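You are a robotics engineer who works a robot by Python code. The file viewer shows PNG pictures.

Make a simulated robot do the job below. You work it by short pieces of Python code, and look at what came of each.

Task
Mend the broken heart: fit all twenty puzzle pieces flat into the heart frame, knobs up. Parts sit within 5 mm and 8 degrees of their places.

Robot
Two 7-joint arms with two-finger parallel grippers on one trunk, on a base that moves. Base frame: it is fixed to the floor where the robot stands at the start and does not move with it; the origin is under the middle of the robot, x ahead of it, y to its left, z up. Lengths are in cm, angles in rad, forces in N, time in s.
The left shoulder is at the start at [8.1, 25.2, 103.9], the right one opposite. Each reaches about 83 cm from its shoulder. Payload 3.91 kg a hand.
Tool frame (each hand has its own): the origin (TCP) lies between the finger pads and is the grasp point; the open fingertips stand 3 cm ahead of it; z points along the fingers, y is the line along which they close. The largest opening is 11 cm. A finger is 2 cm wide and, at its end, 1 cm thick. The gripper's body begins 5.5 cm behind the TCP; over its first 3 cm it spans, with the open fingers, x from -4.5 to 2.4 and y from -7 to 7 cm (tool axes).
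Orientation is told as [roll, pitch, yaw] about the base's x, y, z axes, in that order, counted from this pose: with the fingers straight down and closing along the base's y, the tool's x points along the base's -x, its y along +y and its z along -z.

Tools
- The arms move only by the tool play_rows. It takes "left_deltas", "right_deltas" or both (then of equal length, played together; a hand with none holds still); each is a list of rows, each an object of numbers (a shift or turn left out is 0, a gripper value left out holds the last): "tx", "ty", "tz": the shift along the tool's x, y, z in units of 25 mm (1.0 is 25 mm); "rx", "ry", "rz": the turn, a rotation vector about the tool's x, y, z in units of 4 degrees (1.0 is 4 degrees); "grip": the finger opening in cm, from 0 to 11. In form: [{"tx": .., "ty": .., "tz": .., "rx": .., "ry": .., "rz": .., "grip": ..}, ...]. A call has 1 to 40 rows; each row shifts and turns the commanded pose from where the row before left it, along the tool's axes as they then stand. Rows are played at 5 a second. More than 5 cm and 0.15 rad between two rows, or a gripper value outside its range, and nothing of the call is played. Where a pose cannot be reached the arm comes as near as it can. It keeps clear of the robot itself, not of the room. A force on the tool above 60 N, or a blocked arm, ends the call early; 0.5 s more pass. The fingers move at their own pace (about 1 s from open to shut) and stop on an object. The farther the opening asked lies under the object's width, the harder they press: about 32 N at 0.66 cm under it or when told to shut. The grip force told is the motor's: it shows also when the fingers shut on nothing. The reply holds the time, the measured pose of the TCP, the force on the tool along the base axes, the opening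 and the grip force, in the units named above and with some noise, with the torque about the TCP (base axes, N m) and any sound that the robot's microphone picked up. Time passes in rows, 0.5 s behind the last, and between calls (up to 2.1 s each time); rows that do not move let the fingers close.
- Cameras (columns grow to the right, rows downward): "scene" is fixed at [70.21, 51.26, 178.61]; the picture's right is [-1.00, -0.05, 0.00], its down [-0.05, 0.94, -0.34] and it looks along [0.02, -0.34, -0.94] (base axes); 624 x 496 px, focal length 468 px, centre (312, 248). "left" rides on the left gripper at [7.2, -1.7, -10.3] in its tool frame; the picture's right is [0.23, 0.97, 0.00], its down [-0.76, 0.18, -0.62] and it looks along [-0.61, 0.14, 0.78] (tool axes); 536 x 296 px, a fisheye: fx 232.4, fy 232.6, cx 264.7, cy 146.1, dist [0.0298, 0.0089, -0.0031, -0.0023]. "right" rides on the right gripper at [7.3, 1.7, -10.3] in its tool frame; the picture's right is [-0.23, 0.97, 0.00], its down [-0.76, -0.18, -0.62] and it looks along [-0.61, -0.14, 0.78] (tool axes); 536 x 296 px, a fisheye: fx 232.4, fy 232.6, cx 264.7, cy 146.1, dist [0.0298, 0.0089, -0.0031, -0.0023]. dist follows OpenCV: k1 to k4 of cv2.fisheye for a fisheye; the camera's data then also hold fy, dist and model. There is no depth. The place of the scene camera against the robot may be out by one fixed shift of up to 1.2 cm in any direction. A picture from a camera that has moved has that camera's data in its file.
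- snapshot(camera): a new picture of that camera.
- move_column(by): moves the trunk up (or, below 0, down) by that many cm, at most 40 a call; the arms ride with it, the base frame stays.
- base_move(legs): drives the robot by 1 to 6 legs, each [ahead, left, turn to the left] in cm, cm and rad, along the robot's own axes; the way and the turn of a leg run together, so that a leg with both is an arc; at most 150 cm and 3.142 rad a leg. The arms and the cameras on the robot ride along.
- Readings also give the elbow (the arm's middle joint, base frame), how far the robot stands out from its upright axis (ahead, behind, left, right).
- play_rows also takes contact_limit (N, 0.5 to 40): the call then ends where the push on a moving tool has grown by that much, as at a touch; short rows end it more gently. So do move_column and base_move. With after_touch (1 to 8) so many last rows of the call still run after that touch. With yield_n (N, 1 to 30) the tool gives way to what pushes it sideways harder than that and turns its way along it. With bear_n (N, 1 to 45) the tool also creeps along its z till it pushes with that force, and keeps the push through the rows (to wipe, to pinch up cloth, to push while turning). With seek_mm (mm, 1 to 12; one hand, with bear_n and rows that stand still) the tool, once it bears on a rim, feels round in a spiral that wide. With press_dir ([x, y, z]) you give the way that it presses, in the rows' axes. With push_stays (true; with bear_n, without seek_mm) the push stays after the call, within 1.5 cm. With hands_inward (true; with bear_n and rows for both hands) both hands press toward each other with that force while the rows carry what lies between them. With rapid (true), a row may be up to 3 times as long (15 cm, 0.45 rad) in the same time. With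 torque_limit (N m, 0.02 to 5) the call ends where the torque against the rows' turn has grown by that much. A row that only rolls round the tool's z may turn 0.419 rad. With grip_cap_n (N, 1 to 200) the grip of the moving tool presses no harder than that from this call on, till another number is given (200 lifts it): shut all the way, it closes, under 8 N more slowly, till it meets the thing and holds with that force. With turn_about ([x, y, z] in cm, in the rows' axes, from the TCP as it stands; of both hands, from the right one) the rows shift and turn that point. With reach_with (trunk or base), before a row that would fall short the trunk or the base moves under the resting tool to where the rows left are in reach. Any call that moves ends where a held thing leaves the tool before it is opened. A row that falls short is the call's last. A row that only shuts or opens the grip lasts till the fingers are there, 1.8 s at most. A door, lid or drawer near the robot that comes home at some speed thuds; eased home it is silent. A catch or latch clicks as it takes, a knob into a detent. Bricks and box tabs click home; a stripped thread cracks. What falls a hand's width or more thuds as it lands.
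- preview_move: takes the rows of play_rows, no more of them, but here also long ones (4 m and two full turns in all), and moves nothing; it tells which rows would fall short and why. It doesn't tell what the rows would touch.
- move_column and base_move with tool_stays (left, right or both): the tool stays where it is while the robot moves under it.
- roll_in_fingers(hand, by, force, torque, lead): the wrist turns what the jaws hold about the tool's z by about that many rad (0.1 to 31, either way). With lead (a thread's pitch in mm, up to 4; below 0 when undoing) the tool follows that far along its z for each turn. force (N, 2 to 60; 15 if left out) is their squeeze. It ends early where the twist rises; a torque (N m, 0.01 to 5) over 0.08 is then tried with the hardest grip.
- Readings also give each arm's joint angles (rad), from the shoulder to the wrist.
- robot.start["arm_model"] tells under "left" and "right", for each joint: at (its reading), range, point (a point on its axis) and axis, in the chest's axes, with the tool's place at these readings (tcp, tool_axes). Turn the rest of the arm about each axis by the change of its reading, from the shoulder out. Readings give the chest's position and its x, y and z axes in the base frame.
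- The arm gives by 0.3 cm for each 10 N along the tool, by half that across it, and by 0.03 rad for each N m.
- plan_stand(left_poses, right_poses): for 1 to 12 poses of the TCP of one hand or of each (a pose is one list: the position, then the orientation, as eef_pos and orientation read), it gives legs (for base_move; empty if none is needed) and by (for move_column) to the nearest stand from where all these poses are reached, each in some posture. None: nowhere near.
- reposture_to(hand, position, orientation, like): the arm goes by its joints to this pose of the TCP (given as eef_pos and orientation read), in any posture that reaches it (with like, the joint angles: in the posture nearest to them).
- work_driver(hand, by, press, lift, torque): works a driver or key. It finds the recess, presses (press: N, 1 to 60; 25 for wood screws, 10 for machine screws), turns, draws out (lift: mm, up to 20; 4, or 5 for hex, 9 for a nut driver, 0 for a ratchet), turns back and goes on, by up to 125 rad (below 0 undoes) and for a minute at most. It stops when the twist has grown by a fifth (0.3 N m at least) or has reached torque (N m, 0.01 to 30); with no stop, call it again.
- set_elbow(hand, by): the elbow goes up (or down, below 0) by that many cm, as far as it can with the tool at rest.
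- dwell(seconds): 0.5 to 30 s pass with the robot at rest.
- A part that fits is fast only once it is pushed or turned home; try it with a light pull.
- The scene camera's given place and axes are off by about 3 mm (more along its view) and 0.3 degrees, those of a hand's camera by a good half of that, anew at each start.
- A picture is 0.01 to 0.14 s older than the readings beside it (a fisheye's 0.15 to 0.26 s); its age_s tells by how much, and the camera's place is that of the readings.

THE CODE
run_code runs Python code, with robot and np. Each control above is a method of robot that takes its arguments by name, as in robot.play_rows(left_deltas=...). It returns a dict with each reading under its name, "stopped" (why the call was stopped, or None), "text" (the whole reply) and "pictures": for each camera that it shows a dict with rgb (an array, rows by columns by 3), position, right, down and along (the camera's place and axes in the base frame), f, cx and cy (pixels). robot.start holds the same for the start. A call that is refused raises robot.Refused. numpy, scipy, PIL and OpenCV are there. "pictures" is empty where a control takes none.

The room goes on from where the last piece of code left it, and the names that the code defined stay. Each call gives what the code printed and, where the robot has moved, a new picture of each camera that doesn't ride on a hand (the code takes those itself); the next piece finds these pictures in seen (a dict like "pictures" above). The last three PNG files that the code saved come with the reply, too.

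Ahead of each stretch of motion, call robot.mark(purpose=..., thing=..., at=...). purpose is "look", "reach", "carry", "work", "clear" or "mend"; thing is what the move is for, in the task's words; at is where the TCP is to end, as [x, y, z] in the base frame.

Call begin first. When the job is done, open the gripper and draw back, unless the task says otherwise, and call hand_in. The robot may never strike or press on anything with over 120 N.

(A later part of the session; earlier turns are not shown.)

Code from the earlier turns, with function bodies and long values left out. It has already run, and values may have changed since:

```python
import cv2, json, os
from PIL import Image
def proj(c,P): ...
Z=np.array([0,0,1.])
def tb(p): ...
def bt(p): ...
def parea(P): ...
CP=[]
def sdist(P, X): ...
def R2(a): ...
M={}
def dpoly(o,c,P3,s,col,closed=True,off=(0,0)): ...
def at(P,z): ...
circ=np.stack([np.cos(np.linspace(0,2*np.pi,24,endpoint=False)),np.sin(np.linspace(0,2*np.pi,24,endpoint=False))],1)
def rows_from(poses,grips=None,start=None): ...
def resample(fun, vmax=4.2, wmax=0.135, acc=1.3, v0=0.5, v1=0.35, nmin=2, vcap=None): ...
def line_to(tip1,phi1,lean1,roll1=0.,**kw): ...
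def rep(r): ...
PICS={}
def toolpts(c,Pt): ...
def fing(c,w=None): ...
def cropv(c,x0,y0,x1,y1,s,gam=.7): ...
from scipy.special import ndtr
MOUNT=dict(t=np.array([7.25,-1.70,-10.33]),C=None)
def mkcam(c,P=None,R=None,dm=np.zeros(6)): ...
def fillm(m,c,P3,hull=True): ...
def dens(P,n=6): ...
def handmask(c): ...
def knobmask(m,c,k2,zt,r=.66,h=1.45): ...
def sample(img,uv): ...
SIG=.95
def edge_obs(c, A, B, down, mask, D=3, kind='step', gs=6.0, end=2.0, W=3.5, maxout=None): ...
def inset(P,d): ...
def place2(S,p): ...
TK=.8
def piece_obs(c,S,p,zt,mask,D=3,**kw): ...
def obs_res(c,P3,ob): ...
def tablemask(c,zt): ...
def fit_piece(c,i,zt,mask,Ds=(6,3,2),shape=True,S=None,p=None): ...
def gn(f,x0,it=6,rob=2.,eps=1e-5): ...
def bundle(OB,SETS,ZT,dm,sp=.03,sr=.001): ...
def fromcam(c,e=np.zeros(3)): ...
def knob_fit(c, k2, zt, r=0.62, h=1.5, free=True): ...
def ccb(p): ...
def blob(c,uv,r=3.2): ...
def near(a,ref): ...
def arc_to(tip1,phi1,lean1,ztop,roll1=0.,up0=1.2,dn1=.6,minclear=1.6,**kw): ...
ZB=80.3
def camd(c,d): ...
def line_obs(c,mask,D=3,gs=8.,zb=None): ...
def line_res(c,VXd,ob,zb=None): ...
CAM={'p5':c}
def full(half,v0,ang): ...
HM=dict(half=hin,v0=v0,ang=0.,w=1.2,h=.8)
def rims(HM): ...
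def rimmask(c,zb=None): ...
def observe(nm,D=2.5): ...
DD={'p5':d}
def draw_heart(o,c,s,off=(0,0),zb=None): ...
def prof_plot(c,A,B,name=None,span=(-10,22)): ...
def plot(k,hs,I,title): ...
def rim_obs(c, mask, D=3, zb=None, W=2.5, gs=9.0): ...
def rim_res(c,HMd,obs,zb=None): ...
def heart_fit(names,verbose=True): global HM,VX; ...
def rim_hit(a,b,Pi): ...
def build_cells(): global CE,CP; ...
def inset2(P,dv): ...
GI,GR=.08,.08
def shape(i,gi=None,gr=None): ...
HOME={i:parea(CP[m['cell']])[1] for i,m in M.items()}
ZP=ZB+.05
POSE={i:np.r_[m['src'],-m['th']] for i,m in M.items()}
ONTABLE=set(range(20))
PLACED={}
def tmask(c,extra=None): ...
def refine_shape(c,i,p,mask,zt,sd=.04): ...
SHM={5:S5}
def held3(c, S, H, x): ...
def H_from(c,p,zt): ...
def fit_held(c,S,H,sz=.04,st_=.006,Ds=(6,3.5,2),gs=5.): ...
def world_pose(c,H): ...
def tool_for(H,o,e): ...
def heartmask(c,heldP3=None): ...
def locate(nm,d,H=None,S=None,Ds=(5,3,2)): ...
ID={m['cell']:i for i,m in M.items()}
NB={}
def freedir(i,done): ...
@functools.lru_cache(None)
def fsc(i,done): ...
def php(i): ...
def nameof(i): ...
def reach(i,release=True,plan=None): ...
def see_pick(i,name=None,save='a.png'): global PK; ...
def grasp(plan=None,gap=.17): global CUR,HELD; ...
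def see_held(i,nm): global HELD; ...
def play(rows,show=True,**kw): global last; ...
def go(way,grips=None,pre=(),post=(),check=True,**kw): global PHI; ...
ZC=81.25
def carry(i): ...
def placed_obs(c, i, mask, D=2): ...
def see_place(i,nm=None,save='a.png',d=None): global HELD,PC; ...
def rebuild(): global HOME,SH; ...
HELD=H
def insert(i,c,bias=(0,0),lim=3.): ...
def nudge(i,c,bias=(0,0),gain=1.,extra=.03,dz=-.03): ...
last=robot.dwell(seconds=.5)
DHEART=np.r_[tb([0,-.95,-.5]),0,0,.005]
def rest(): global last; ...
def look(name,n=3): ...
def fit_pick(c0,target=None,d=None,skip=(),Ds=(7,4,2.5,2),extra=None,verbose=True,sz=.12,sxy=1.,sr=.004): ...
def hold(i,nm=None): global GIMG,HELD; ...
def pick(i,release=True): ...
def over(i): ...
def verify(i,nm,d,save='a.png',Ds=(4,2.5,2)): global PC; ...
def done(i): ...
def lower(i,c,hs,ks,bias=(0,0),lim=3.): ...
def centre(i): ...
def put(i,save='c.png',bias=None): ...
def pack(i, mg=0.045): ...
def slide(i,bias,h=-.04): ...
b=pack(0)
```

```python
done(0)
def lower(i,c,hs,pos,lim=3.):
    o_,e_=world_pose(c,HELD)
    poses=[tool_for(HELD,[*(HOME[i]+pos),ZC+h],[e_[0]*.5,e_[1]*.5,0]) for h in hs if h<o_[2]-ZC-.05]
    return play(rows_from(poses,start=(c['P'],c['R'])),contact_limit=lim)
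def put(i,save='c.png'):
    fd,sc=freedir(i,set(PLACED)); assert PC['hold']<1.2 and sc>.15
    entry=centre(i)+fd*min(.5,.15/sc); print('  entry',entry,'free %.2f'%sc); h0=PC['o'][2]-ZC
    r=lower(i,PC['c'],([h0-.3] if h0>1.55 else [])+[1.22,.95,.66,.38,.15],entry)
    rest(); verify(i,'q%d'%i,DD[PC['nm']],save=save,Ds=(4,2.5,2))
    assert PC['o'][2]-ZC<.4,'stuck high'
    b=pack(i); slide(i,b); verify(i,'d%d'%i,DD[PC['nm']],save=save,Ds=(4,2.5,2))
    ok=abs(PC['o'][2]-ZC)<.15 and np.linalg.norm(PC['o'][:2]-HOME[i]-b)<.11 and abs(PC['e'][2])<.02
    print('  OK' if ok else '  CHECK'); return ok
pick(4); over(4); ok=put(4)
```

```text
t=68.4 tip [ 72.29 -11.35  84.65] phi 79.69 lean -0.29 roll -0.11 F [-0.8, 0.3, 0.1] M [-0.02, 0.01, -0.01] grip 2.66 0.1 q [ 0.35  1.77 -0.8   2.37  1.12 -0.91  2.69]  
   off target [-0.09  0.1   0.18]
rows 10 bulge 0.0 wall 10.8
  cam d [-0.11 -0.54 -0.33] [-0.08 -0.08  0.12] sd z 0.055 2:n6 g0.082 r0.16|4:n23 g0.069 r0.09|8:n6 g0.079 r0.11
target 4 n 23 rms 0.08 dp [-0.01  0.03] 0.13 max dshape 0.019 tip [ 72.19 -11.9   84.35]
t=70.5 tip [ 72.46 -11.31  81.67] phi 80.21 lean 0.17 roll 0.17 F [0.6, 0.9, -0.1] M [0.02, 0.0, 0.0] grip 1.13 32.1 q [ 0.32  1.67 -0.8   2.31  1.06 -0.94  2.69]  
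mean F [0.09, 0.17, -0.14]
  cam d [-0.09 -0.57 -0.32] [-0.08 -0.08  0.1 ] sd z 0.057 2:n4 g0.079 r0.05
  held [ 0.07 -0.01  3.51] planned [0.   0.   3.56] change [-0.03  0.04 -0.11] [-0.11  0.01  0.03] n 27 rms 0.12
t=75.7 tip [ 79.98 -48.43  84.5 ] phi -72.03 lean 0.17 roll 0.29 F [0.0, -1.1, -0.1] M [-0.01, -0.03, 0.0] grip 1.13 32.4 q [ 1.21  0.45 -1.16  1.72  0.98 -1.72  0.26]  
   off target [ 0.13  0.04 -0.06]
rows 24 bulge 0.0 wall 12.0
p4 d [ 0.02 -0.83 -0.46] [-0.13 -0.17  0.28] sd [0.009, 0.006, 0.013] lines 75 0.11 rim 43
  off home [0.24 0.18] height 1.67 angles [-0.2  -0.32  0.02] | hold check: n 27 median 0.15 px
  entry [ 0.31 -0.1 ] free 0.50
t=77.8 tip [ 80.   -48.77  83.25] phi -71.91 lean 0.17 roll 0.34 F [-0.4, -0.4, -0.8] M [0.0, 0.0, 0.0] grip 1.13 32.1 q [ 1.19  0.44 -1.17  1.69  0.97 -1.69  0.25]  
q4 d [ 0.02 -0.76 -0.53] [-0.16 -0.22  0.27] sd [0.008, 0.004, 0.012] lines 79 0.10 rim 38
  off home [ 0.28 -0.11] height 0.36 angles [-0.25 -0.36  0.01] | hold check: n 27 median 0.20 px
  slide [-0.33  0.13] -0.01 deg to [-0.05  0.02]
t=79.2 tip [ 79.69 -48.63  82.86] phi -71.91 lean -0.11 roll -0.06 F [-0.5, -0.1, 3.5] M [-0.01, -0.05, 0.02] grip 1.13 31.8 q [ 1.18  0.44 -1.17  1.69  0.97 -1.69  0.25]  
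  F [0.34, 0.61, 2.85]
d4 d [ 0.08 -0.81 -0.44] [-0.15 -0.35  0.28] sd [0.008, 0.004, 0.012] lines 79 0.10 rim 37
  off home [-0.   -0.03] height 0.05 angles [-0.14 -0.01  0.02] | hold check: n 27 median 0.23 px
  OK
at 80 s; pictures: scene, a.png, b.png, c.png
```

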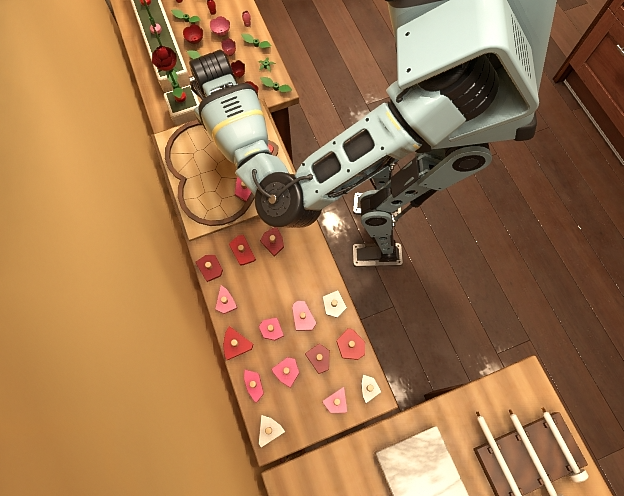

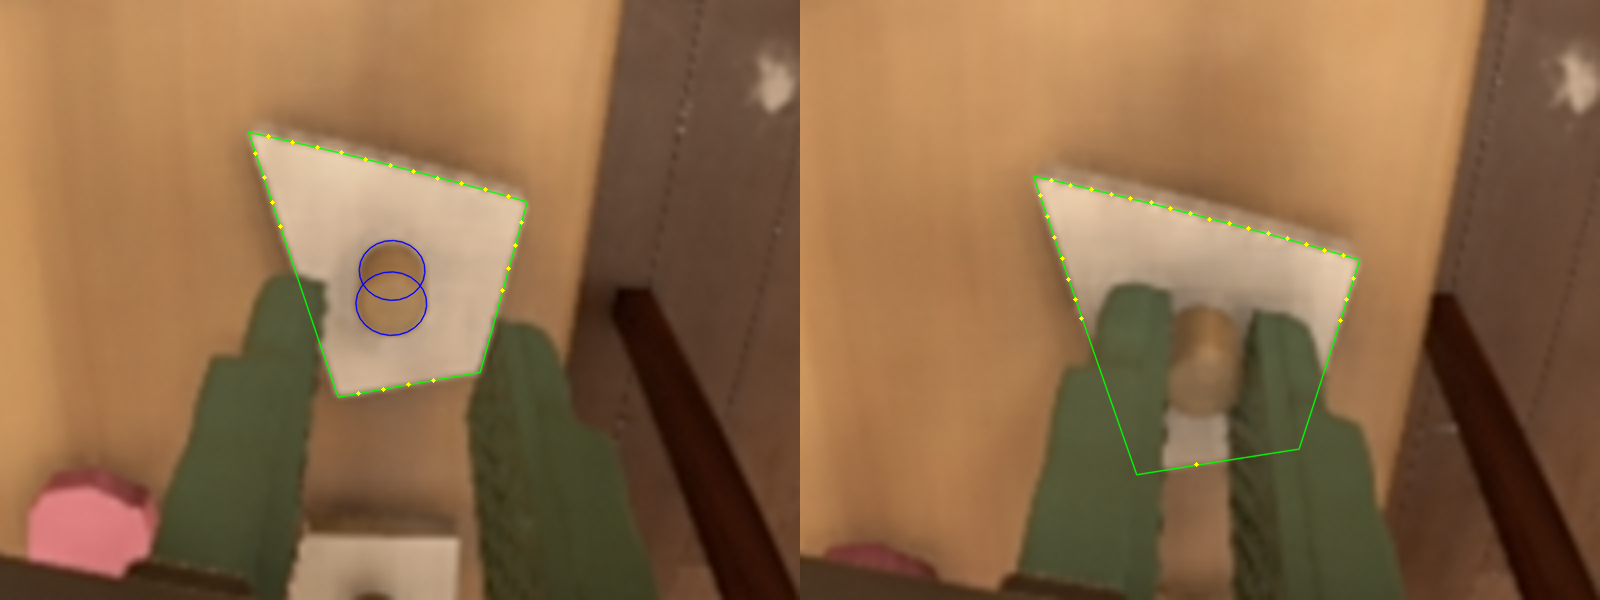

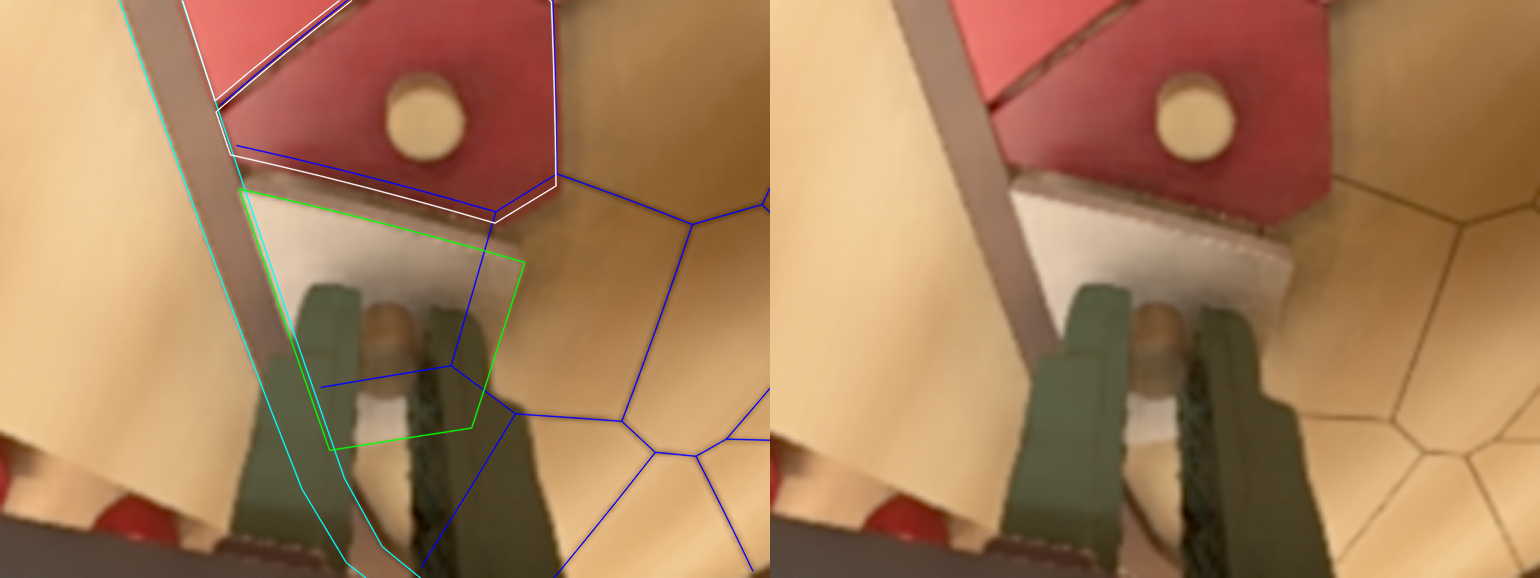

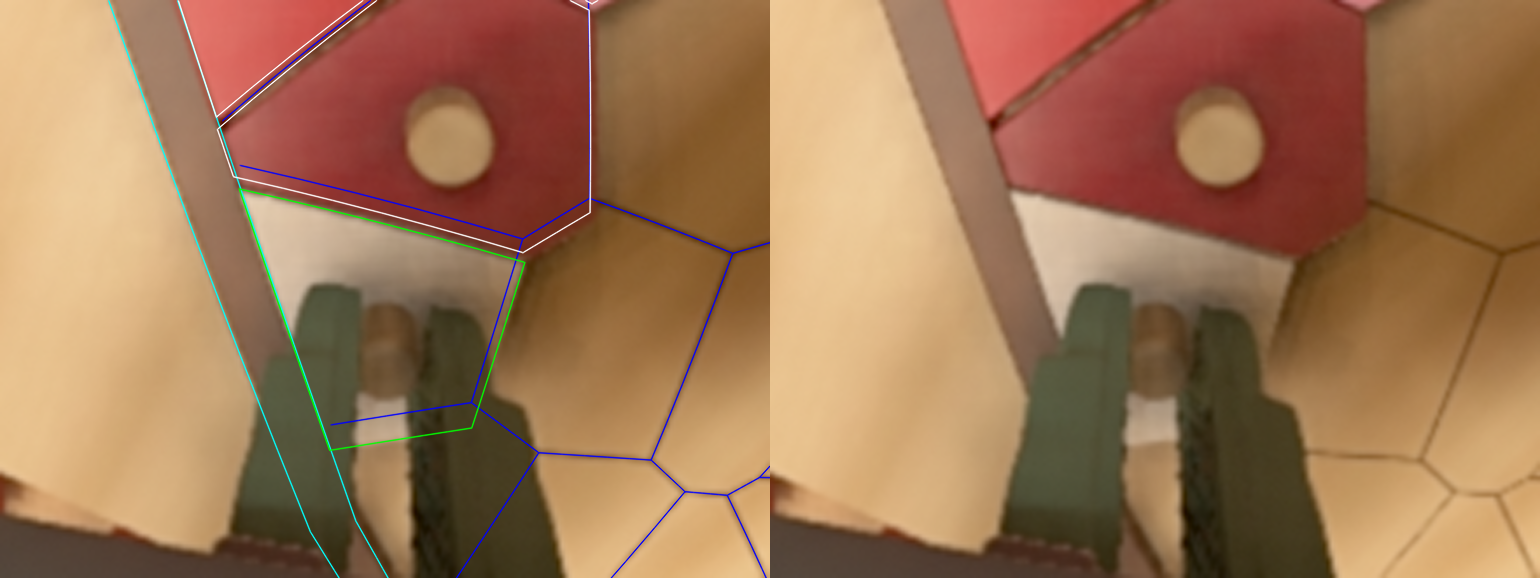

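```python
def step_obs(c,pts,nrm,mask,D=2.5,W=2.2):
    s=np.arange(-W-D*.6,W+D*.6+.01,.5); tg=nrm[:,::-1]*[1,-1]; out=[]
    G=pts[:,None,None]+nrm[:,None,None]*s[None,None,:,None]+tg[:,None,None]*np.array([-.7,0,.7])[None,:,None,None]
    gi=np.round(G).astype(int); okk=(gi[...,0]>=0)&(gi[...,0]<mask.shape[1])&(gi[...,1]>=0)&(gi[...,1]<mask.shape[0])
    okk=(okk&(mask[np.clip(gi[...,1],0,mask.shape[0]-1),np.clip(gi[...,0],0,mask.shape[1]-1)]==0)).all((1,2))
    I=sample(c['rgb'],G).mean(1); ds=np.arange(-D,D+.001,.05); x=s[None]-ds[:,None]; e=ndtr(x/SIG)
    Bm=np.stack([1-e,e,e*np.clip(x,0,None)/4,(1-e)*np.clip(-x,0,None)/4],-1); H=np.einsum('dsi,dsj->dij',Bm,Bm)+np.diag([1e-6,1e-6,.2,.2])
    y=np.einsum('dsi,nsc->ndic',Bm,I); co=np.linalg.solve(H[None],y); E=(I**2).sum((1,2))[:,None]-np.einsum('ndic,ndic->nd',co,y)
    j=E.argmin(1); k=np.arange(len(pts)); con=np.linalg.norm(co[k,j,0]-co[k,j,1],axis=1)
    okk&=(j>0)&(j<len(ds)-1)&(con>18)
    return ds[j],okk,con
CS=np.stack([np.cos(np.linspace(0,2*np.pi,20,endpoint=False)),np.sin(np.linspace(0,2*np.pi,20,endpoint=False))],1)
C60=np.stack([np.cos(np.linspace(0,2*np.pi,72,endpoint=False)),np.sin(np.linspace(0,2*np.pi,72,endpoint=False))],1)
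KR,KH=.65,1.5; ZTOP=ZB+TK
def knob_uv(c,k2,zt,r=None,h=None):
    r=KR if r is None else r; h=KH if h is None else h
    return proj(c,np.r_[at(k2+r*C60,zt),at(k2+r*C60,zt+h)])
def knob_obs(c,k2,zt,mask,D=2.5):
    uv=knob_uv(c,k2,zt); pts=uv[(uv@CS.T).argmax(0)]; d,okk,con=step_obs(c,pts,CS,mask,D)
    return np.c_[CS,(pts*CS).sum(1)+d,np.minimum(con/15,4)][okk]
def knob_res(c,k2,zt,ob,r=None,h=None): return (knob_uv(c,k2,zt,r,h)@ob[:,:2].T).max(0)-ob[:,2]
def basemask(nm):
    c=CAM[nm]; m=handmask(c)
    if nm in HP3: fillm(m,c,np.r_[HP3[nm],HP3[nm]-Z*TK])
    return cv2.dilate(m,np.ones((3,3),np.uint8))
HP3={}
def knob_meas(nm,i,k2,zt):
    c=CAM[nm]; m=basemask(nm)
    for D in (3.5,2):
        ob=knob_obs(c,k2,zt,m,D)
        if len(ob)<13: return None
        k2,res,sd=gn(lambda q:knob_res(c,q,zt,ob)*ob[:,3],k2,it=3)
    return k2,ob,(res/ob[:,3]).std()
KOB={}
for i,names in ((5,['d6','e6c','p18','d18','p0','q0','e0','p4','q4','d4']),(18,['p0','q0','d0','e0','p4','d4']),(6,['p0','e0','p4','q4','d4'])):
    for nm in names:
        f=knob_meas(nm,i,PLACED[i][:2],ZTOP+.08)
        if f: KOB[i,nm]=f[1]; print(i,nm,f[0]-HOME[i],'n',len(f[1]),'rms %.2f'%f[2],'view',bt(CAM[nm]['position'])[:2]-HOME[i],'| noted',PLACED[i][:2]-HOME[i])
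x,res,sd=gn(lambda x:np.concatenate([knob_res(CAM[nm],x[3+2*[5,18,6].index(i):][:2],x[0],ob,x[1],x[2])*ob[:,3] for (i,nm),ob in KOB.items()]),np.r_[ZTOP,KR,KH,PLACED[5][:2],PLACED[18][:2],PLACED[6][:2]]); print(x[:3].round(3).tolist(),sd[:3].round(3).tolist(),x[3:].reshape(-1,2)-[HOME[5],HOME[18],HOME[6]])
```

```text
5 d6 [ 0.02 -0.05] n 20 rms 0.22 view [ 1.96 -8.92] | noted [-0.02  0.02]
5 e6c [ 0.   -0.04] n 20 rms 0.23 view [ 1.74 -8.95] | noted [-0.02  0.02]
5 p18 [0.02 0.  ] n 20 rms 0.32 view [ 0.02 10.7 ] | noted [-0.02  0.02]
5 d18 [-0.01 -0.05] n 20 rms 0.36 view [-0.2  10.09] | noted [-0.02  0.02]
18 p0 [-0.02 -0.27] n 20 rms 0.35 view [ 2.48 -3.34] | noted [-0.07 -0.14]
18 q0 [-0.02 -0.26] n 20 rms 0.35 view [ 2.52 -3.54] | noted [-0.07 -0.14]
18 d0 [-0.02 -0.25] n 20 rms 0.38 view [ 2.48 -3.61] | noted [-0.07 -0.14]
18 e0 [-0.01 -0.26] n 20 rms 0.43 view [ 2.38 -3.47] | noted [-0.07 -0.14]
6 p4 [ 0.06 -0.13] n 20 rms 0.19 view [-2.43  2.48] | noted [-0.08 -0.06]
6 q4 [ 0.06 -0.12] n 20 rms 0.12 view [-2.4  2.2] | noted [-0.08 -0.06]
6 d4 [ 0.06 -0.13] n 20 rms 0.18 view [-2.6   2.25] | noted [-0.08 -0.06]
[81.099, 0.613, 1.622] [0.012, 0.002, 0.017] [[ 0.   -0.03]
 [-0.01 -0.27]
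 [ 0.07 -0.14]]
at 80 s; pictures: none, as the robot has not moved
```

```python
KR,KH=.62,1.58
KO={}
def knob_off(i,c,p):
    m=cv2.dilate(handmask(c),np.ones((2,2),np.uint8)); k2=p[:2].copy()
    for D in (3,2):
        ob=knob_obs(c,k2,ZP,m,D); x,res,sd=gn(lambda q:np.r_[knob_res(c,q[:2],ZP,ob,q[2],q[3])*ob[:,3],(q[2]-KR)/.03,(q[3]-KH)/.05,(q[:2]-p[:2])/.2],np.r_[k2,KR,KH],it=3); k2=x[:2]
    return R2(-p[2])@(k2-p[:2]),x[2:],len(ob),(res[:len(ob)]/ob[:,3]).std()
for i in (5,6,18,0,4):
    nm='h%d'%i; c,d,ps,gs_,OBS=fit_pick(mkcam(PICS[nm]),i,d=DD[nm],Ds=(3,2),verbose=False) if 0 else (CAM[nm],)*5
    ONT=set(ONTABLE); ONTABLE.add(i); mk=tmask(c); ONTABLE=ONT
    p=POSE[i].copy()
    for D in (3,2):
        ob=piece_obs(c,SHM[i],p,ZP,mk,D); p,_,_=gn(lambda q:obs_res(c,at(place2(SHM[i],q),ZP),ob)*np.minimum(ob[:,6],4),p,it=3)
    f=knob_off(i,c,p); KO[i]=f[0]; print(i,f,'shape centroid',parea(SHM[i])[1])
c=CAM['e0']; o=cropv(c,235,0,385,110,8,.8); draw_heart(o,c,8,(235,0)); dpoly(o,c,at(dens(place2(SHM[18],PLACED[18])),ZTOP),8,(255,255,255),off=(235,0))
for z in (ZTOP,ZTOP+KH): dpoly(o,c,at(PLACED[18][:2]+KO[18]+KR*circ,z),8,(0,0,255),off=(235,0))
Image.fromarray(o).save('a.png')
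c=CAM['d4']; o=cropv(c,205,0,355,110,8,.8); draw_heart(o,c,8,(205,0)); dpoly(o,c,at(dens(place2(SHM[6],PLACED[6])),ZTOP),8,(255,255,255),off=(205,0))
for z in (ZTOP,ZTOP+KH): dpoly(o,c,at(PLACED[6][:2]+KO[6]+KR*circ,z),8,(0,0,255),off=(205,0))
Image.fromarray(o).save('b.png')
```

```text
5 (array([0.02, 0.02]), array([0.6 , 1.56]), 20, np.float64(0.30289553043901596)) shape centroid [-0.    0.01]
6 (array([ 0.01, -0.02]), array([0.63, 1.57]), 20, np.float64(0.1963265559213583)) shape centroid [-0.01 -0.  ]
18 (array([0.01, 0.  ]), array([0.66, 1.53]), 20, np.float64(0.22306170771596545)) shape centroid [ 0.01 -0.01]
0 (array([-0.02, -0.04]), array([0.61, 1.62]), 20, np.float64(0.3137396879376659)) shape centroid [ 0.   -0.01]
4 (array([ 0.01, -0.02]), array([0.64, 1.53]), 20, np.float64(0.11658406933419412)) shape centroid [ 0.01 -0.  ]
at 80 s; pictures: a.png, b.png
```

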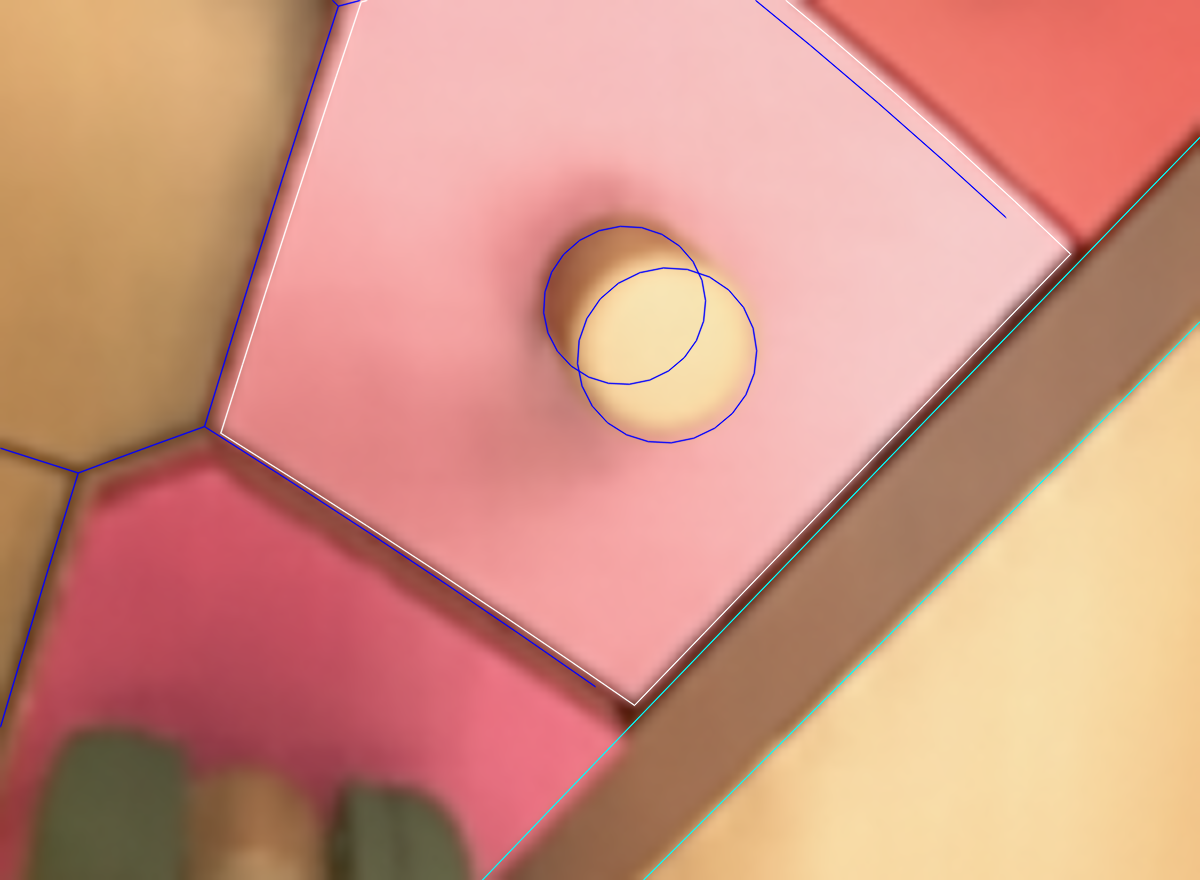

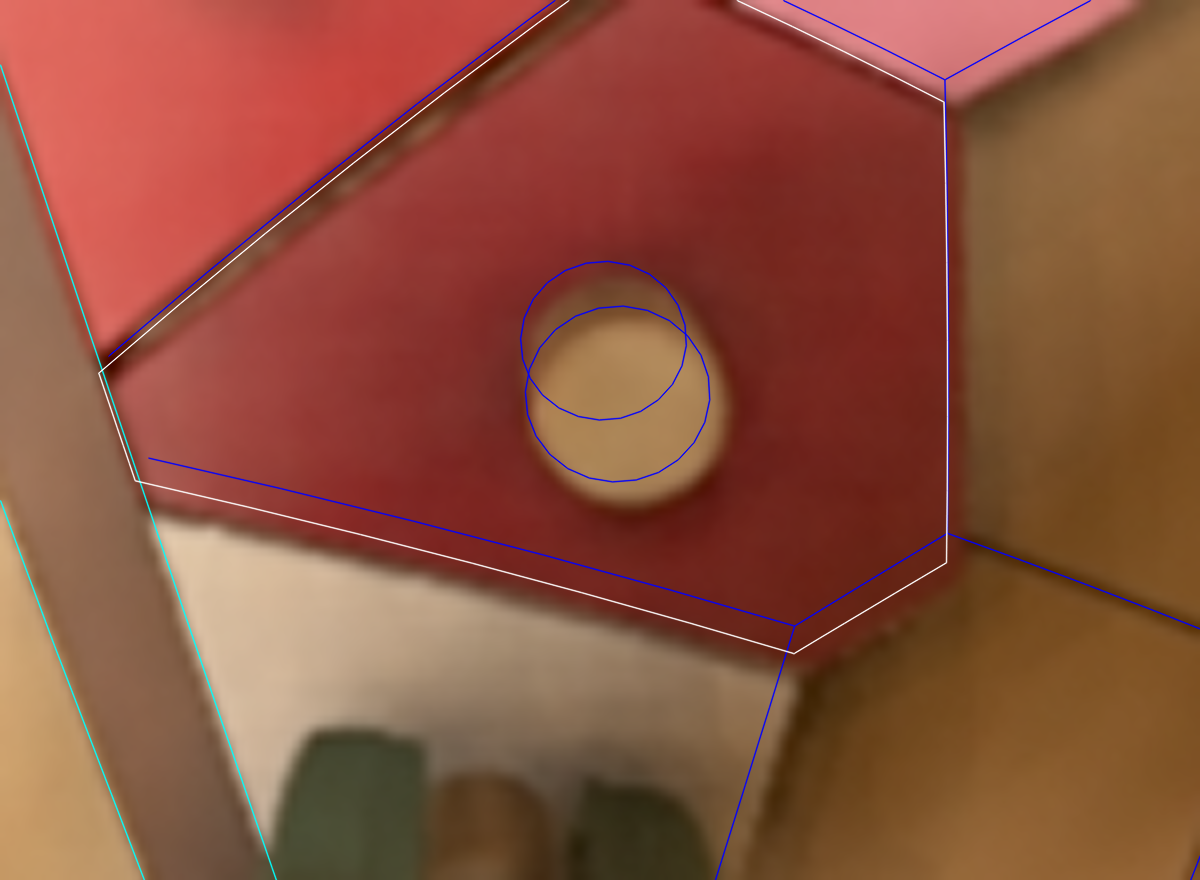

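```python
KSC=1.0116; ZC=ZB+TK; GAP=.06
def to_heart(i):
    global HELD
    t=MOUNT['t']; HELD=(t+KSC*(HELD[0]-t),HELD[1]); SHM[i]=SHM[i]*KSC
for i in PLACED: SHM[i]=SHM[i]*KSC
to_heart(4)
def occl(c,i,heldP3):
    m=handmask(c)
    if heldP3 is not None: fillm(m,c,np.r_[heldP3,heldP3-Z*TK])
    m0=cv2.dilate(m,np.ones((3,3),np.uint8)); m=m.copy()
    for k,p in PLACED.items():
        if k!=i: knobmask(m,c,p[:2],ZTOP,h=1.6)
    return cv2.dilate(m,np.ones((3,3),np.uint8))
def meas_placed(c,i,heldP3=None,scale=False):
    p=PLACED[i].copy(); p0=p.copy(); m=occl(c,i,heldP3); m2=m.copy(); knobmask(m2,c,p[:2],ZTOP,r=.75,h=1.65); m2|=rimmask(c)
    for k,q in PLACED.items():
        if k!=i: fillm(m2,c,at(place2(SHM[k],q),ZTOP))
    ko=KO.get(i,np.zeros(2))*.5; s=1.
    for D in (3,2):
        kb_=knob_obs(c,p[:2]+ko,ZTOP,m,D); ob=placed_obs_p(c,i,p,m2,D)
        if len(kb_)<12: kb_=kb_[:0]
        if len(kb_)==0 and len(ob)<5: return None
        def f(q):
            out=[(q[:3]-p0)/[.1,.1,.012],[(q[3]-1)/(.05 if scale else 1e-4),(q[4]-KR)/.03]]
            if len(kb_): out.append(knob_res(c,q[:2]+ko,ZTOP,kb_,q[4])*kb_[:,3]*.5)
            if len(ob): out.append(obs_res(c,at(place2(SHM[i]*q[3],q[:3]),ZTOP),ob)*np.minimum(ob[:,6],4)*.7)
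            return np.concatenate(out)
        x,res,sd=gn(f,np.r_[p,s,KR],it=3); p=x[:3]; s=x[3]
    return p,len(kb_),len(ob),s,np.linalg.norm(bt(c['position'])[:2]-p[:2])
def placed_obs_p(c,i,p,mask,D=2):
    P=at(place2(SHM[i],p),ZTOP); ob=[]
    for e in range(len(P)):
        k=NB[i][e][0]
        if k==-1 or k in PLACED: continue
        ob+=[[e]+o for o in edge_obs(c,P[e],P[(e+1)%len(P)],-Z*TK,mask,D,W=2.2,gs=5.)]
    return np.array(ob).reshape(-1,7)
def update_placed(nm,i_held=None,apply=True,maxd=13):
    c=CAM[nm]; P3=held3(c,SHM[i_held],HELD,np.zeros(6))[1] if i_held is not None else None; out=[]
    for i in PLACED:
        if np.linalg.norm(bt(c['position'])[:2]-PLACED[i][:2])>maxd: continue
        f=meas_placed(c,i,P3)
        if f is None: continue
        out.append('%d:(%.2f,%.2f,%.1f)k%d e%d'%(i,*(f[0][:2]-HOME[i]),np.degrees(f[0][2]),f[1],f[2]))
        if apply: PLACED[i]=f[0]
    print('  laid',nm,' '.join(out))
for nm in ('e6c','d18','p0','e0'): update_placed(nm,apply=False)
for nm in ('p4','d4'): update_placed(nm,4,apply=False)
for nm,i in (('e0',18),('p0',18),('d4',6),('p4',6)): print(nm,i,meas_placed(CAM[nm],i,None,True))
print(world_pose(CAM['d4'],HELD)[0]-np.r_[HOME[4],ZC])
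```

```text
laid e6c 5:(-0.01,-0.02,0.0)k20 e0 6:(-0.09,-0.11,-0.3)k0 e17
  laid d18 5:(-0.02,-0.09,0.0)k20 e0 0:(-0.21,-0.10,0.2)k0 e7
  laid p0 18:(-0.07,-0.25,1.0)k18 e8 0:(-0.12,-0.18,0.1)k0 e12
  laid e0 18:(-0.07,-0.25,0.6)k20 e10 0:(-0.00,0.06,-0.2)k0 e11
  laid p4 6:(0.09,-0.12,0.1)k20 e13
  laid d4 6:(0.09,-0.12,-0.2)k20 e15
e0 18 (array([ 77.68, -40.  ,   0.01]), 20, 10, np.float64(0.9730299393097164), np.float64(4.002577854413916))
p0 18 (array([ 77.68, -40.  ,   0.01]), 20, 8, np.float64(0.9721261890612514), np.float64(3.96208814045479))
d4 6 (array([ 78.48, -45.46,   0.01]), 20, 28, np.float64(1.0278055349784474), np.float64(3.5960493082600946))
p4 6 (array([ 78.49, -45.41,   0.  ]), 20, 25, np.float64(1.0111990391174013), np.float64(3.601144559202484))
[ 0.04 -0.11  0.04]
at 80 s; pictures: none, as the robot has not moved
```

```python
PLACED[18]=np.r_[HOME[18]+[-.07,-.25],.01]; PLACED[6]=np.r_[HOME[6]+[.09,-.12],0]; PLACED[0]=np.r_[HOME[0]+[-.07,.05],0]; PLACED[5]=np.r_[HOME[5]+[-.01,-.06],0]
o_,e_=world_pose(CAM['d4'],HELD); PC['o'],PC['e']=o_,e_; done(4)
def refit(names,n=1):
    for k in range(n):
        for nm in names: observe(nm,2)
        heart_fit(names,verbose=k==n-1)
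    old=dict(HOME); keep={i:p.copy() for i,p in PLACED.items()}; rebuild(); mk_nb()
def mk_nb():
    for i in M:
        j=M[i]['cell']; P=CP[j]; out=[]
        for e in range(len(P)):
            A,B=P[e],P[(e+1)%len(P)]; L_=np.linalg.norm(B-A); n=(B-A)[::-1]*[1,-1]/L_; q=(A+B)/2+n*.25
            k=-1 if CE[j][e] else ID[int(np.argmin([sdist(CP[jj],q[None])[0] if jj!=j else 9 for jj in range(20)]))]
            out.append((k,n,L_))
        if i in SHM: assert len(out)==len(SHM[i]),i
        NB[i]=out
HN=['d5','e6c','d18','q0','q4']; refit(HN,2)
def pick(i,release=True):
    reach(i,release); rest(); see_pick(i,save=None)
    assert PK['n']>=12 and PK['rms']<.3 and np.linalg.norm(PK['p'][:2]-POSE[i][:2])<.25,'pick picture'
    KO[i]=knob_off(i,PK['c'],PK['p'])[0]; print('  knob offset',KO[i])
    r=grasp(); n,rms,x=hold(i); Image.fromarray(np.hstack([PK['img'],GIMG])).save('a.png')
    assert 1.0<r['left_grip_width']<1.35 and n>=10 and rms<.35 and np.abs(x[:2]).max()<.25,'grasp'
    to_heart(i)
def over(i):
    carry(i); rest(); verify(i,'p%d'%i,DHEART,save='b.png',Ds=(7,4,2.5,2)); update_placed('p%d'%i,i)
DHEART=np.r_[tb([0,-.88,-.45]),0,0,.004]
pick(14); over(14); ok=put(14)
```

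```text
v0 -43.158 ang 0.06 w 1.139 h 0.706 scene rms 0.08 0.16 40 38
d5 d [ 0.02 -0.82 -0.57] [-0.12 -0.19  0.27] lines 69 0.04 rim 80 0.37
e6c d [-0.06 -1.06 -0.46] [ 0.   -0.07  0.23] lines 61 0.04 rim 69 0.38
d18 d [ 0.01 -0.72 -0.51] [-0.22 -0.16  0.15] lines 59 0.03 rim 78 0.45
q0 d [ 0.03 -0.88 -0.39] [ 0.19 -0.06  0.26] lines 58 0.05 rim 43 0.10
q4 d [ 0.02 -0.76 -0.53] [-0.11 -0.2   0.24] lines 79 0.04 rim 38 0.10
v0 -43.158 ang 0.07 w 1.138 h 0.707 scene rms 0.08 0.16 40 38
home moved up to 0.019
t=84.3 tip [86.42  7.01 84.35] phi -45.10 lean -0.00 roll 0.06 F [-0.4, -0.6, 0.6] M [0.01, 0.03, 0.0] grip 2.64 0.0 q [ 0.77  1.7  -1.11  1.6   1.7  -0.93 -0.48]  
   off target [-0.23 -0.08 -0.12]
rows 18 bulge 0.0 wall 5.9
  cam d [ 0.02 -0.44 -0.  ] [0.09 0.11 0.28] sd z 0.031 8:n12 g0.069 r0.10|9:n27 g0.086 r0.12|10:n10 g0.076 r0.03|13:n19 g0.089 r0.46|14:n22 g0.078 r0.12|19:n21 g0.056 r0.08
target 14 n 22 rms 0.06 dp [-0.01 -0.02] -0.28 max dshape 0.026 tip [86.43  6.56 84.37]
  knob offset [-0.02 -0.03]
t=86.4 tip [86.91  7.11 81.51] phi -45.04 lean 0.17 roll -0.23 F [-0.2, -0.4, 1.0] M [-0.01, -0.01, 0.0] grip 1.17 32.6 q [ 0.75  1.64 -1.13  1.52  1.69 -0.9  -0.5 ]  
mean F [-0.04, -0.04, 0.12]
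  cam d [-0.18 -0.37 -0.08] [0.13 0.1  0.26] sd z 0.026 8:n13 g0.069 r0.06|9:n29 g0.086 r0.13|10:n8 g0.079 r0.05|13:n17 g0.075 r0.50|15:n7 g0.073 r0.12|19:n23 g0.055 r0.08
  held [0.01 0.   3.44] planned [0.   0.   3.56] change [-0.15  0.12  0.04] [-0.05  0.03 -0.03] n 26 rms 0.13
t=90.0 tip [ 85.25 -32.17  84.63] phi 43.20 lean -0.06 roll -0.17 F [0.6, -0.3, 0.8] M [0.01, 0.0, 0.0] grip 1.17 32.1 q [ 1.03  0.87 -0.94  1.88  1.06 -1.65  2.  ]  
   off target [-0.09 -0.32  0.18]
rows 16 bulge 0.0 wall 5.6
p14 d [ 0.03 -0.84 -0.42] [ 0.34 -0.09  0.23] sd [0.006, 0.01, 0.014] lines 44 0.05 rim 50
  off home [ 0.04 -0.32] height 1.93 angles [ 0.21 -0.21 -0.1 ] | hold check: n 21 median 0.28 px
  laid p14 0:(-0.10,0.02,0.1)k17 e12
  entry [ 0.26 -0.16] free 0.45
t=92.5 tip [ 85.55 -31.87  82.78] phi 43.08 lean 0.06 roll -0.17 F [-0.2, -0.3, 0.6] M [0.02, 0.05, 0.01] grip 1.17 32.3 q [ 1.    0.86 -0.95  1.84  1.03 -1.61  1.97] STOP: stopped in row 6 (left hand): the force on the tool changed by as much as was asked; the commanded pose now lies on the row's line, as far along as the tool got 
q14 d [-0.02 -0.86 -0.5 ] [ 0.37 -0.12  0.2 ] sd [0.006, 0.008, 0.012] lines 48 0.04 rim 44
  off home [ 0.27 -0.05] height -0.02 angles [ 0.23 -0.25 -0.13] | hold check: n 26 median 0.51 px
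  slide [-0.31  0.08] 0.13 deg to [-0.04  0.03]
t=93.7 tip [ 85.25 -31.74  82.73] phi 43.37 lean 0.11 roll -0.29 F [-0.4, -0.5, -0.8] M [0.0, -0.02, 0.01] grip 1.17 32.2 q [ 1.    0.87 -0.95  1.85  1.03 -1.61  1.99]  
  F [-0.02, 0.37, -0.05]
d14 d [ 0.01 -0.9  -0.4 ] [0.27 0.03 0.41] sd [0.006, 0.009, 0.013] lines 48 0.04 rim 42
  off home [0.01 0.04] height 0.03 angles [ 0.24 -0.27  0.36] | hold check: n 26 median 0.47 px
  OK
at 94 s; pictures: scene, a.png, b.png, c.png
```

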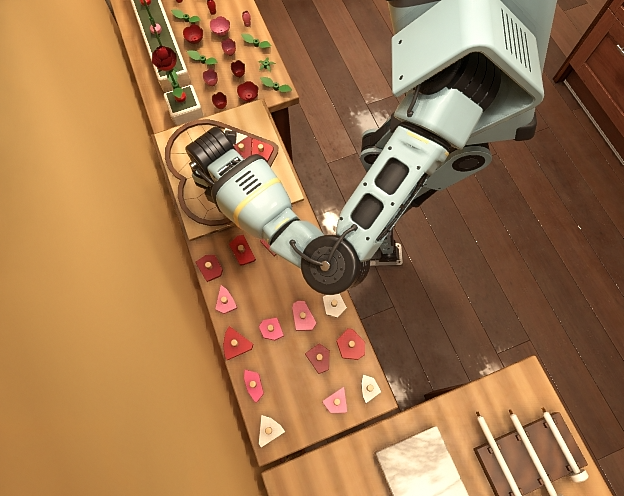

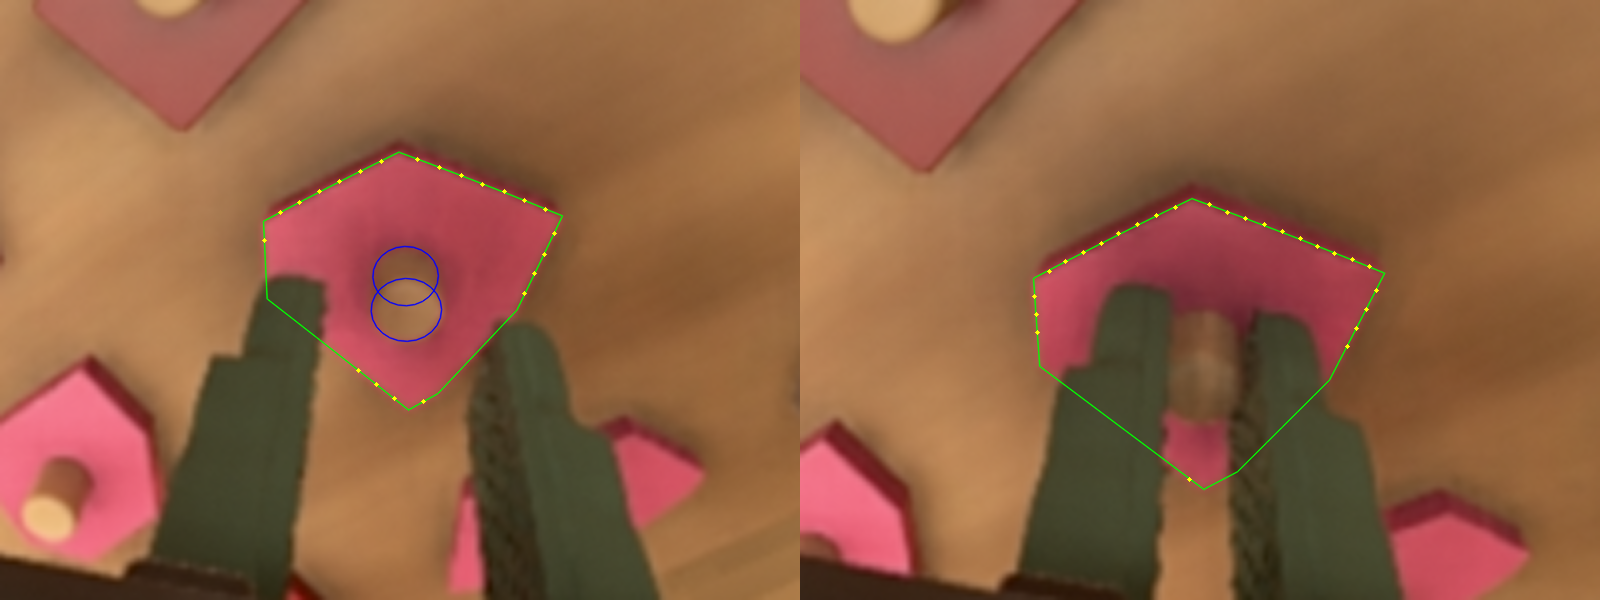

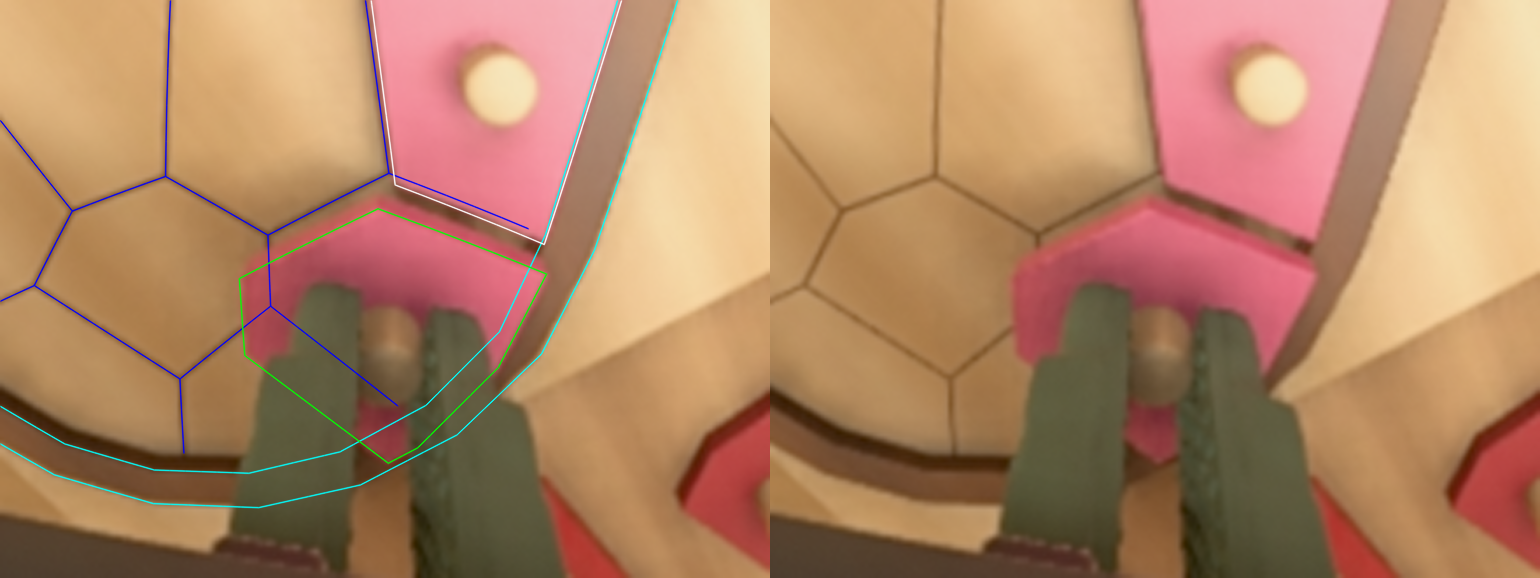

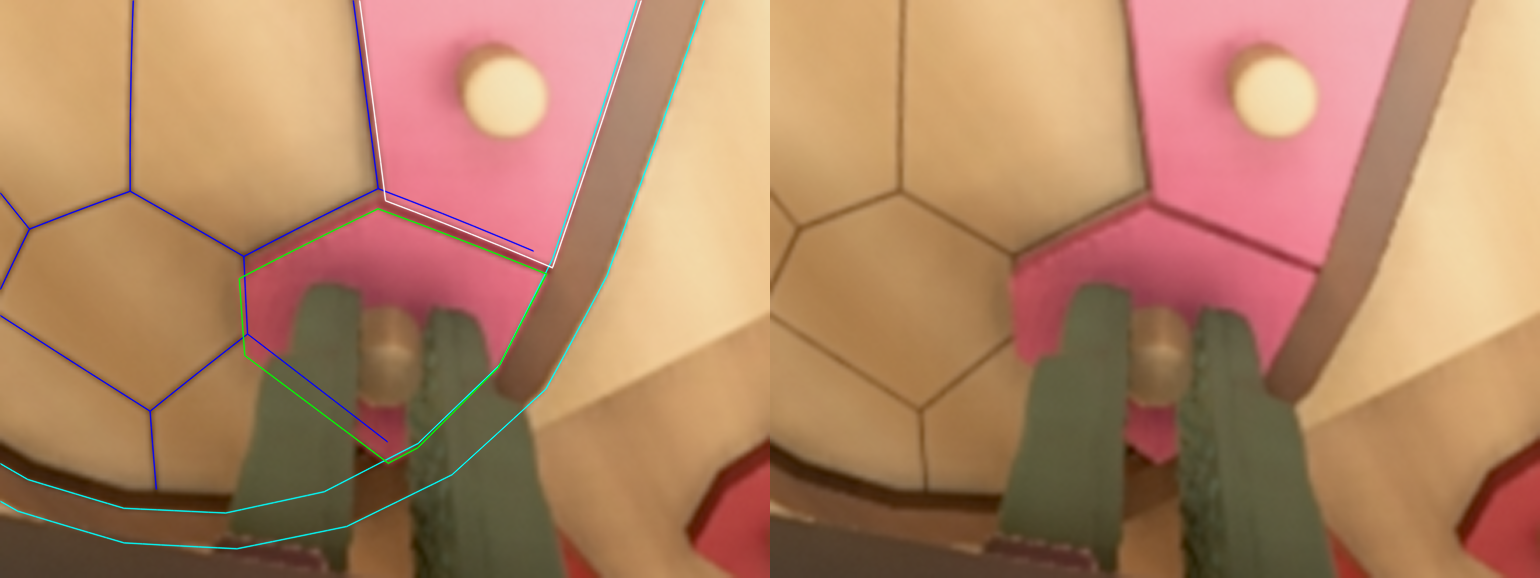

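```python
done(14)
pick(7)
```

```text
t=97.7 tip [ 93.98 -11.27  84.39] phi -11.75 lean 17.93 roll -0.17 F [-0.1, 0.0, 0.2] M [0.03, -0.02, -0.01] grip 2.64 0.0 q [ 0.82  1.42 -0.93  1.82  1.12 -0.97  0.71]  
   off target [ 0.19  0.09 -0.08]
rows 12 bulge 0.0 wall 2.8
  cam d [-0.08 -0.43 -0.2 ] [-0.11  0.    0.05] sd z 0.024 2:n14 g0.079 r0.06|3:n23 g0.089 r0.22|7:n25 g0.068 r0.15|10:n10 g0.079 r0.07|11:n26 g0.079 r0.06|15:n13 g0.068 r0.08
target 7 n 25 rms 0.11 dp [-0.01 -0.01] -0.13 max dshape 0.036 tip [ 93.91 -11.68  84.15]
  knob offset [-0.01  0.02]
t=99.9 tip [ 94.09 -11.47  81.85] phi -12.44 lean 17.88 roll 0.34 F [-0.6, 0.1, 0.7] M [-0.01, -0.02, 0.03] grip 1.14 31.7 q [ 0.8   1.38 -0.95  1.78  1.07 -0.94  0.71]  
mean F [0.14, -0.13, 0.18]
  cam d [-0.11 -0.46 -0.12] [-0.11 -0.04  0.08] sd z 0.018 2:n21 g0.075 r0.12|3:n23 g0.092 r0.31|10:n15 g0.072 r0.10|11:n27 g0.083 r0.09|15:n14 g0.065 r0.14
  held [ 0.68 -0.02  3.59] planned [ 0.64 -0.    3.69] change [-0.02 -0.04  0.03] [ 0.27 -0.02 -0.02] n 29 rms 0.14
at 100 s; pictures: scene, a.png
```

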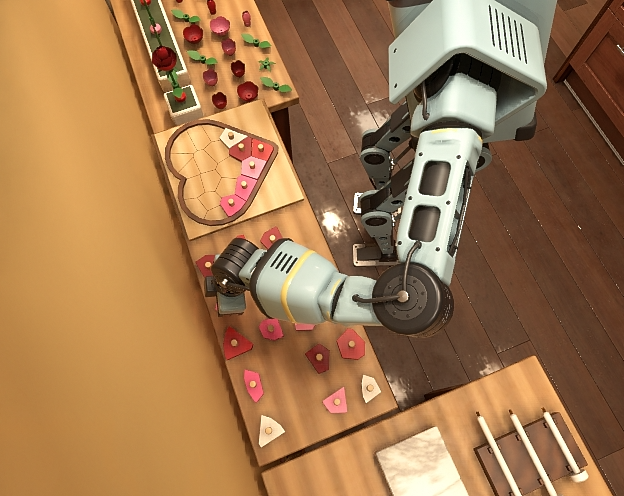

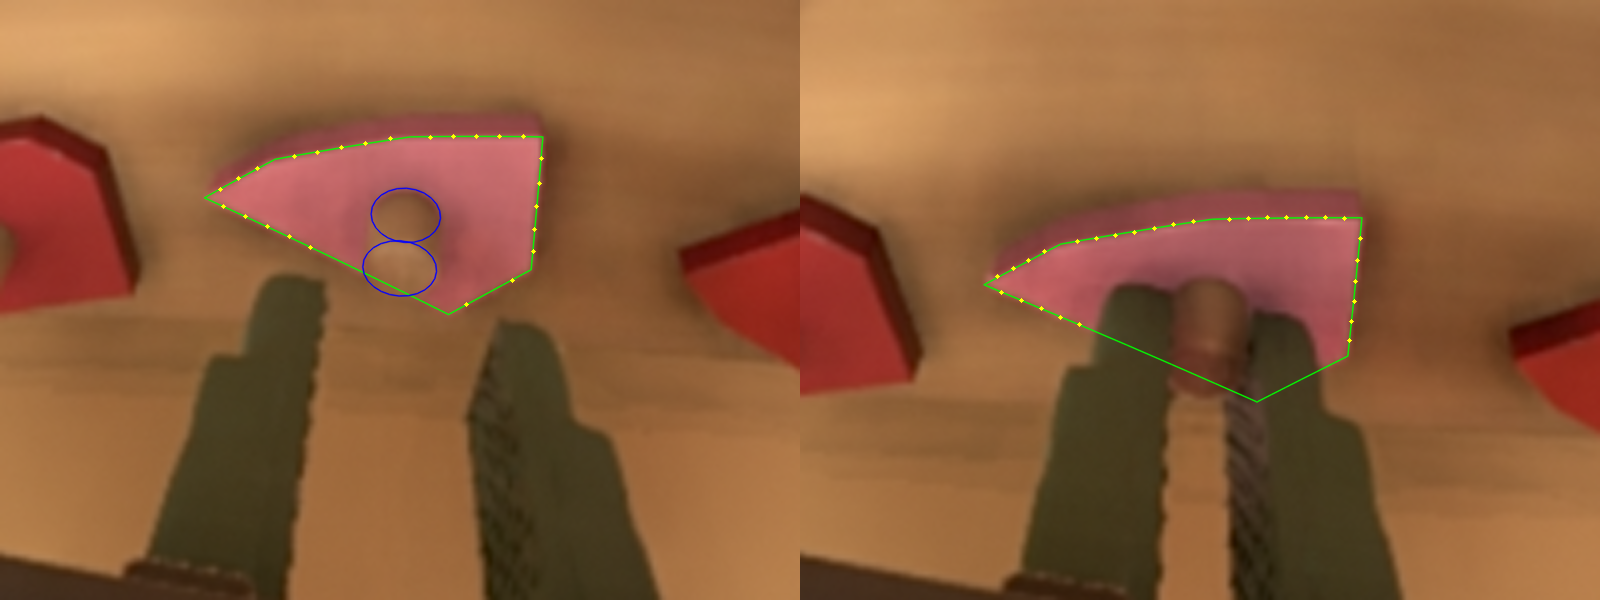

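```python
over(7); ok=put(7)
```

```text
t=103.2 tip [ 83.35 -52.03  84.9 ] phi 26.52 lean 18.05 roll 0.34 F [0.2, 0.0, -0.2] M [0.03, 0.04, 0.0] grip 1.14 31.5 q [ 1.17  0.23 -1.12  1.56  0.57 -1.88  1.9 ]  
   off target [-0.17  0.01  0.17]
rows 14 bulge 0.0 wall 2.5
p7 d [-0.02 -1.06 -0.53] [ 0.12 -0.16  0.2 ] sd [0.021, 0.008, 0.015] lines 17 0.04 rim 58
  off home [-0.09 -0.19] height 1.84 angles [ 0.09 -0.23 -0.1 ] | hold check: n 29 median 0.23 px
  laid p7 4:(0.05,-0.06,0.3)k18 e4
  entry [0.33 0.04] free 0.50
t=105.2 tip [ 83.63 -51.75  83.15] phi 26.47 lean 17.93 roll 0.29 F [-0.4, 0.0, 1.2] M [0.05, 0.01, 0.0] grip 1.14 31.9 q [ 1.15  0.24 -1.13  1.52  0.56 -1.84  1.89]  
q7 d [ 0.09 -1.14 -0.53] [ 0.11 -0.13  0.21] sd [0.019, 0.009, 0.014] lines 15 0.05 rim 53
  off home [0.31 0.07] height 0.04 angles [ 0.1  -0.19 -0.1 ] | hold check: n 29 median 0.24 px
  slide [-0.35 -0.1 ] 0.10 deg to [-0.03 -0.03]
t=106.3 tip [ 83.54 -51.91  83.14] phi 26.47 lean 17.93 roll 0.23 F [0.3, -0.6, -0.3] M [-0.01, 0.01, 0.0] grip 1.14 32.3 q [ 1.15  0.24 -1.13  1.53  0.55 -1.84  1.9 ]  
  F [0.05, 0.18, -0.47]
d7 d [-0.07 -1.04 -0.52] [ 0.14 -0.14  0.2 ] sd [0.019, 0.009, 0.014] lines 13 0.04 rim 52
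  off home [ 0.05 -0.  ] height 0.04 angles [ 0.12 -0.21 -0.1 ] | hold check: n 29 median 0.38 px
  OK
at 107 s; pictures: scene, b.png, c.png
```

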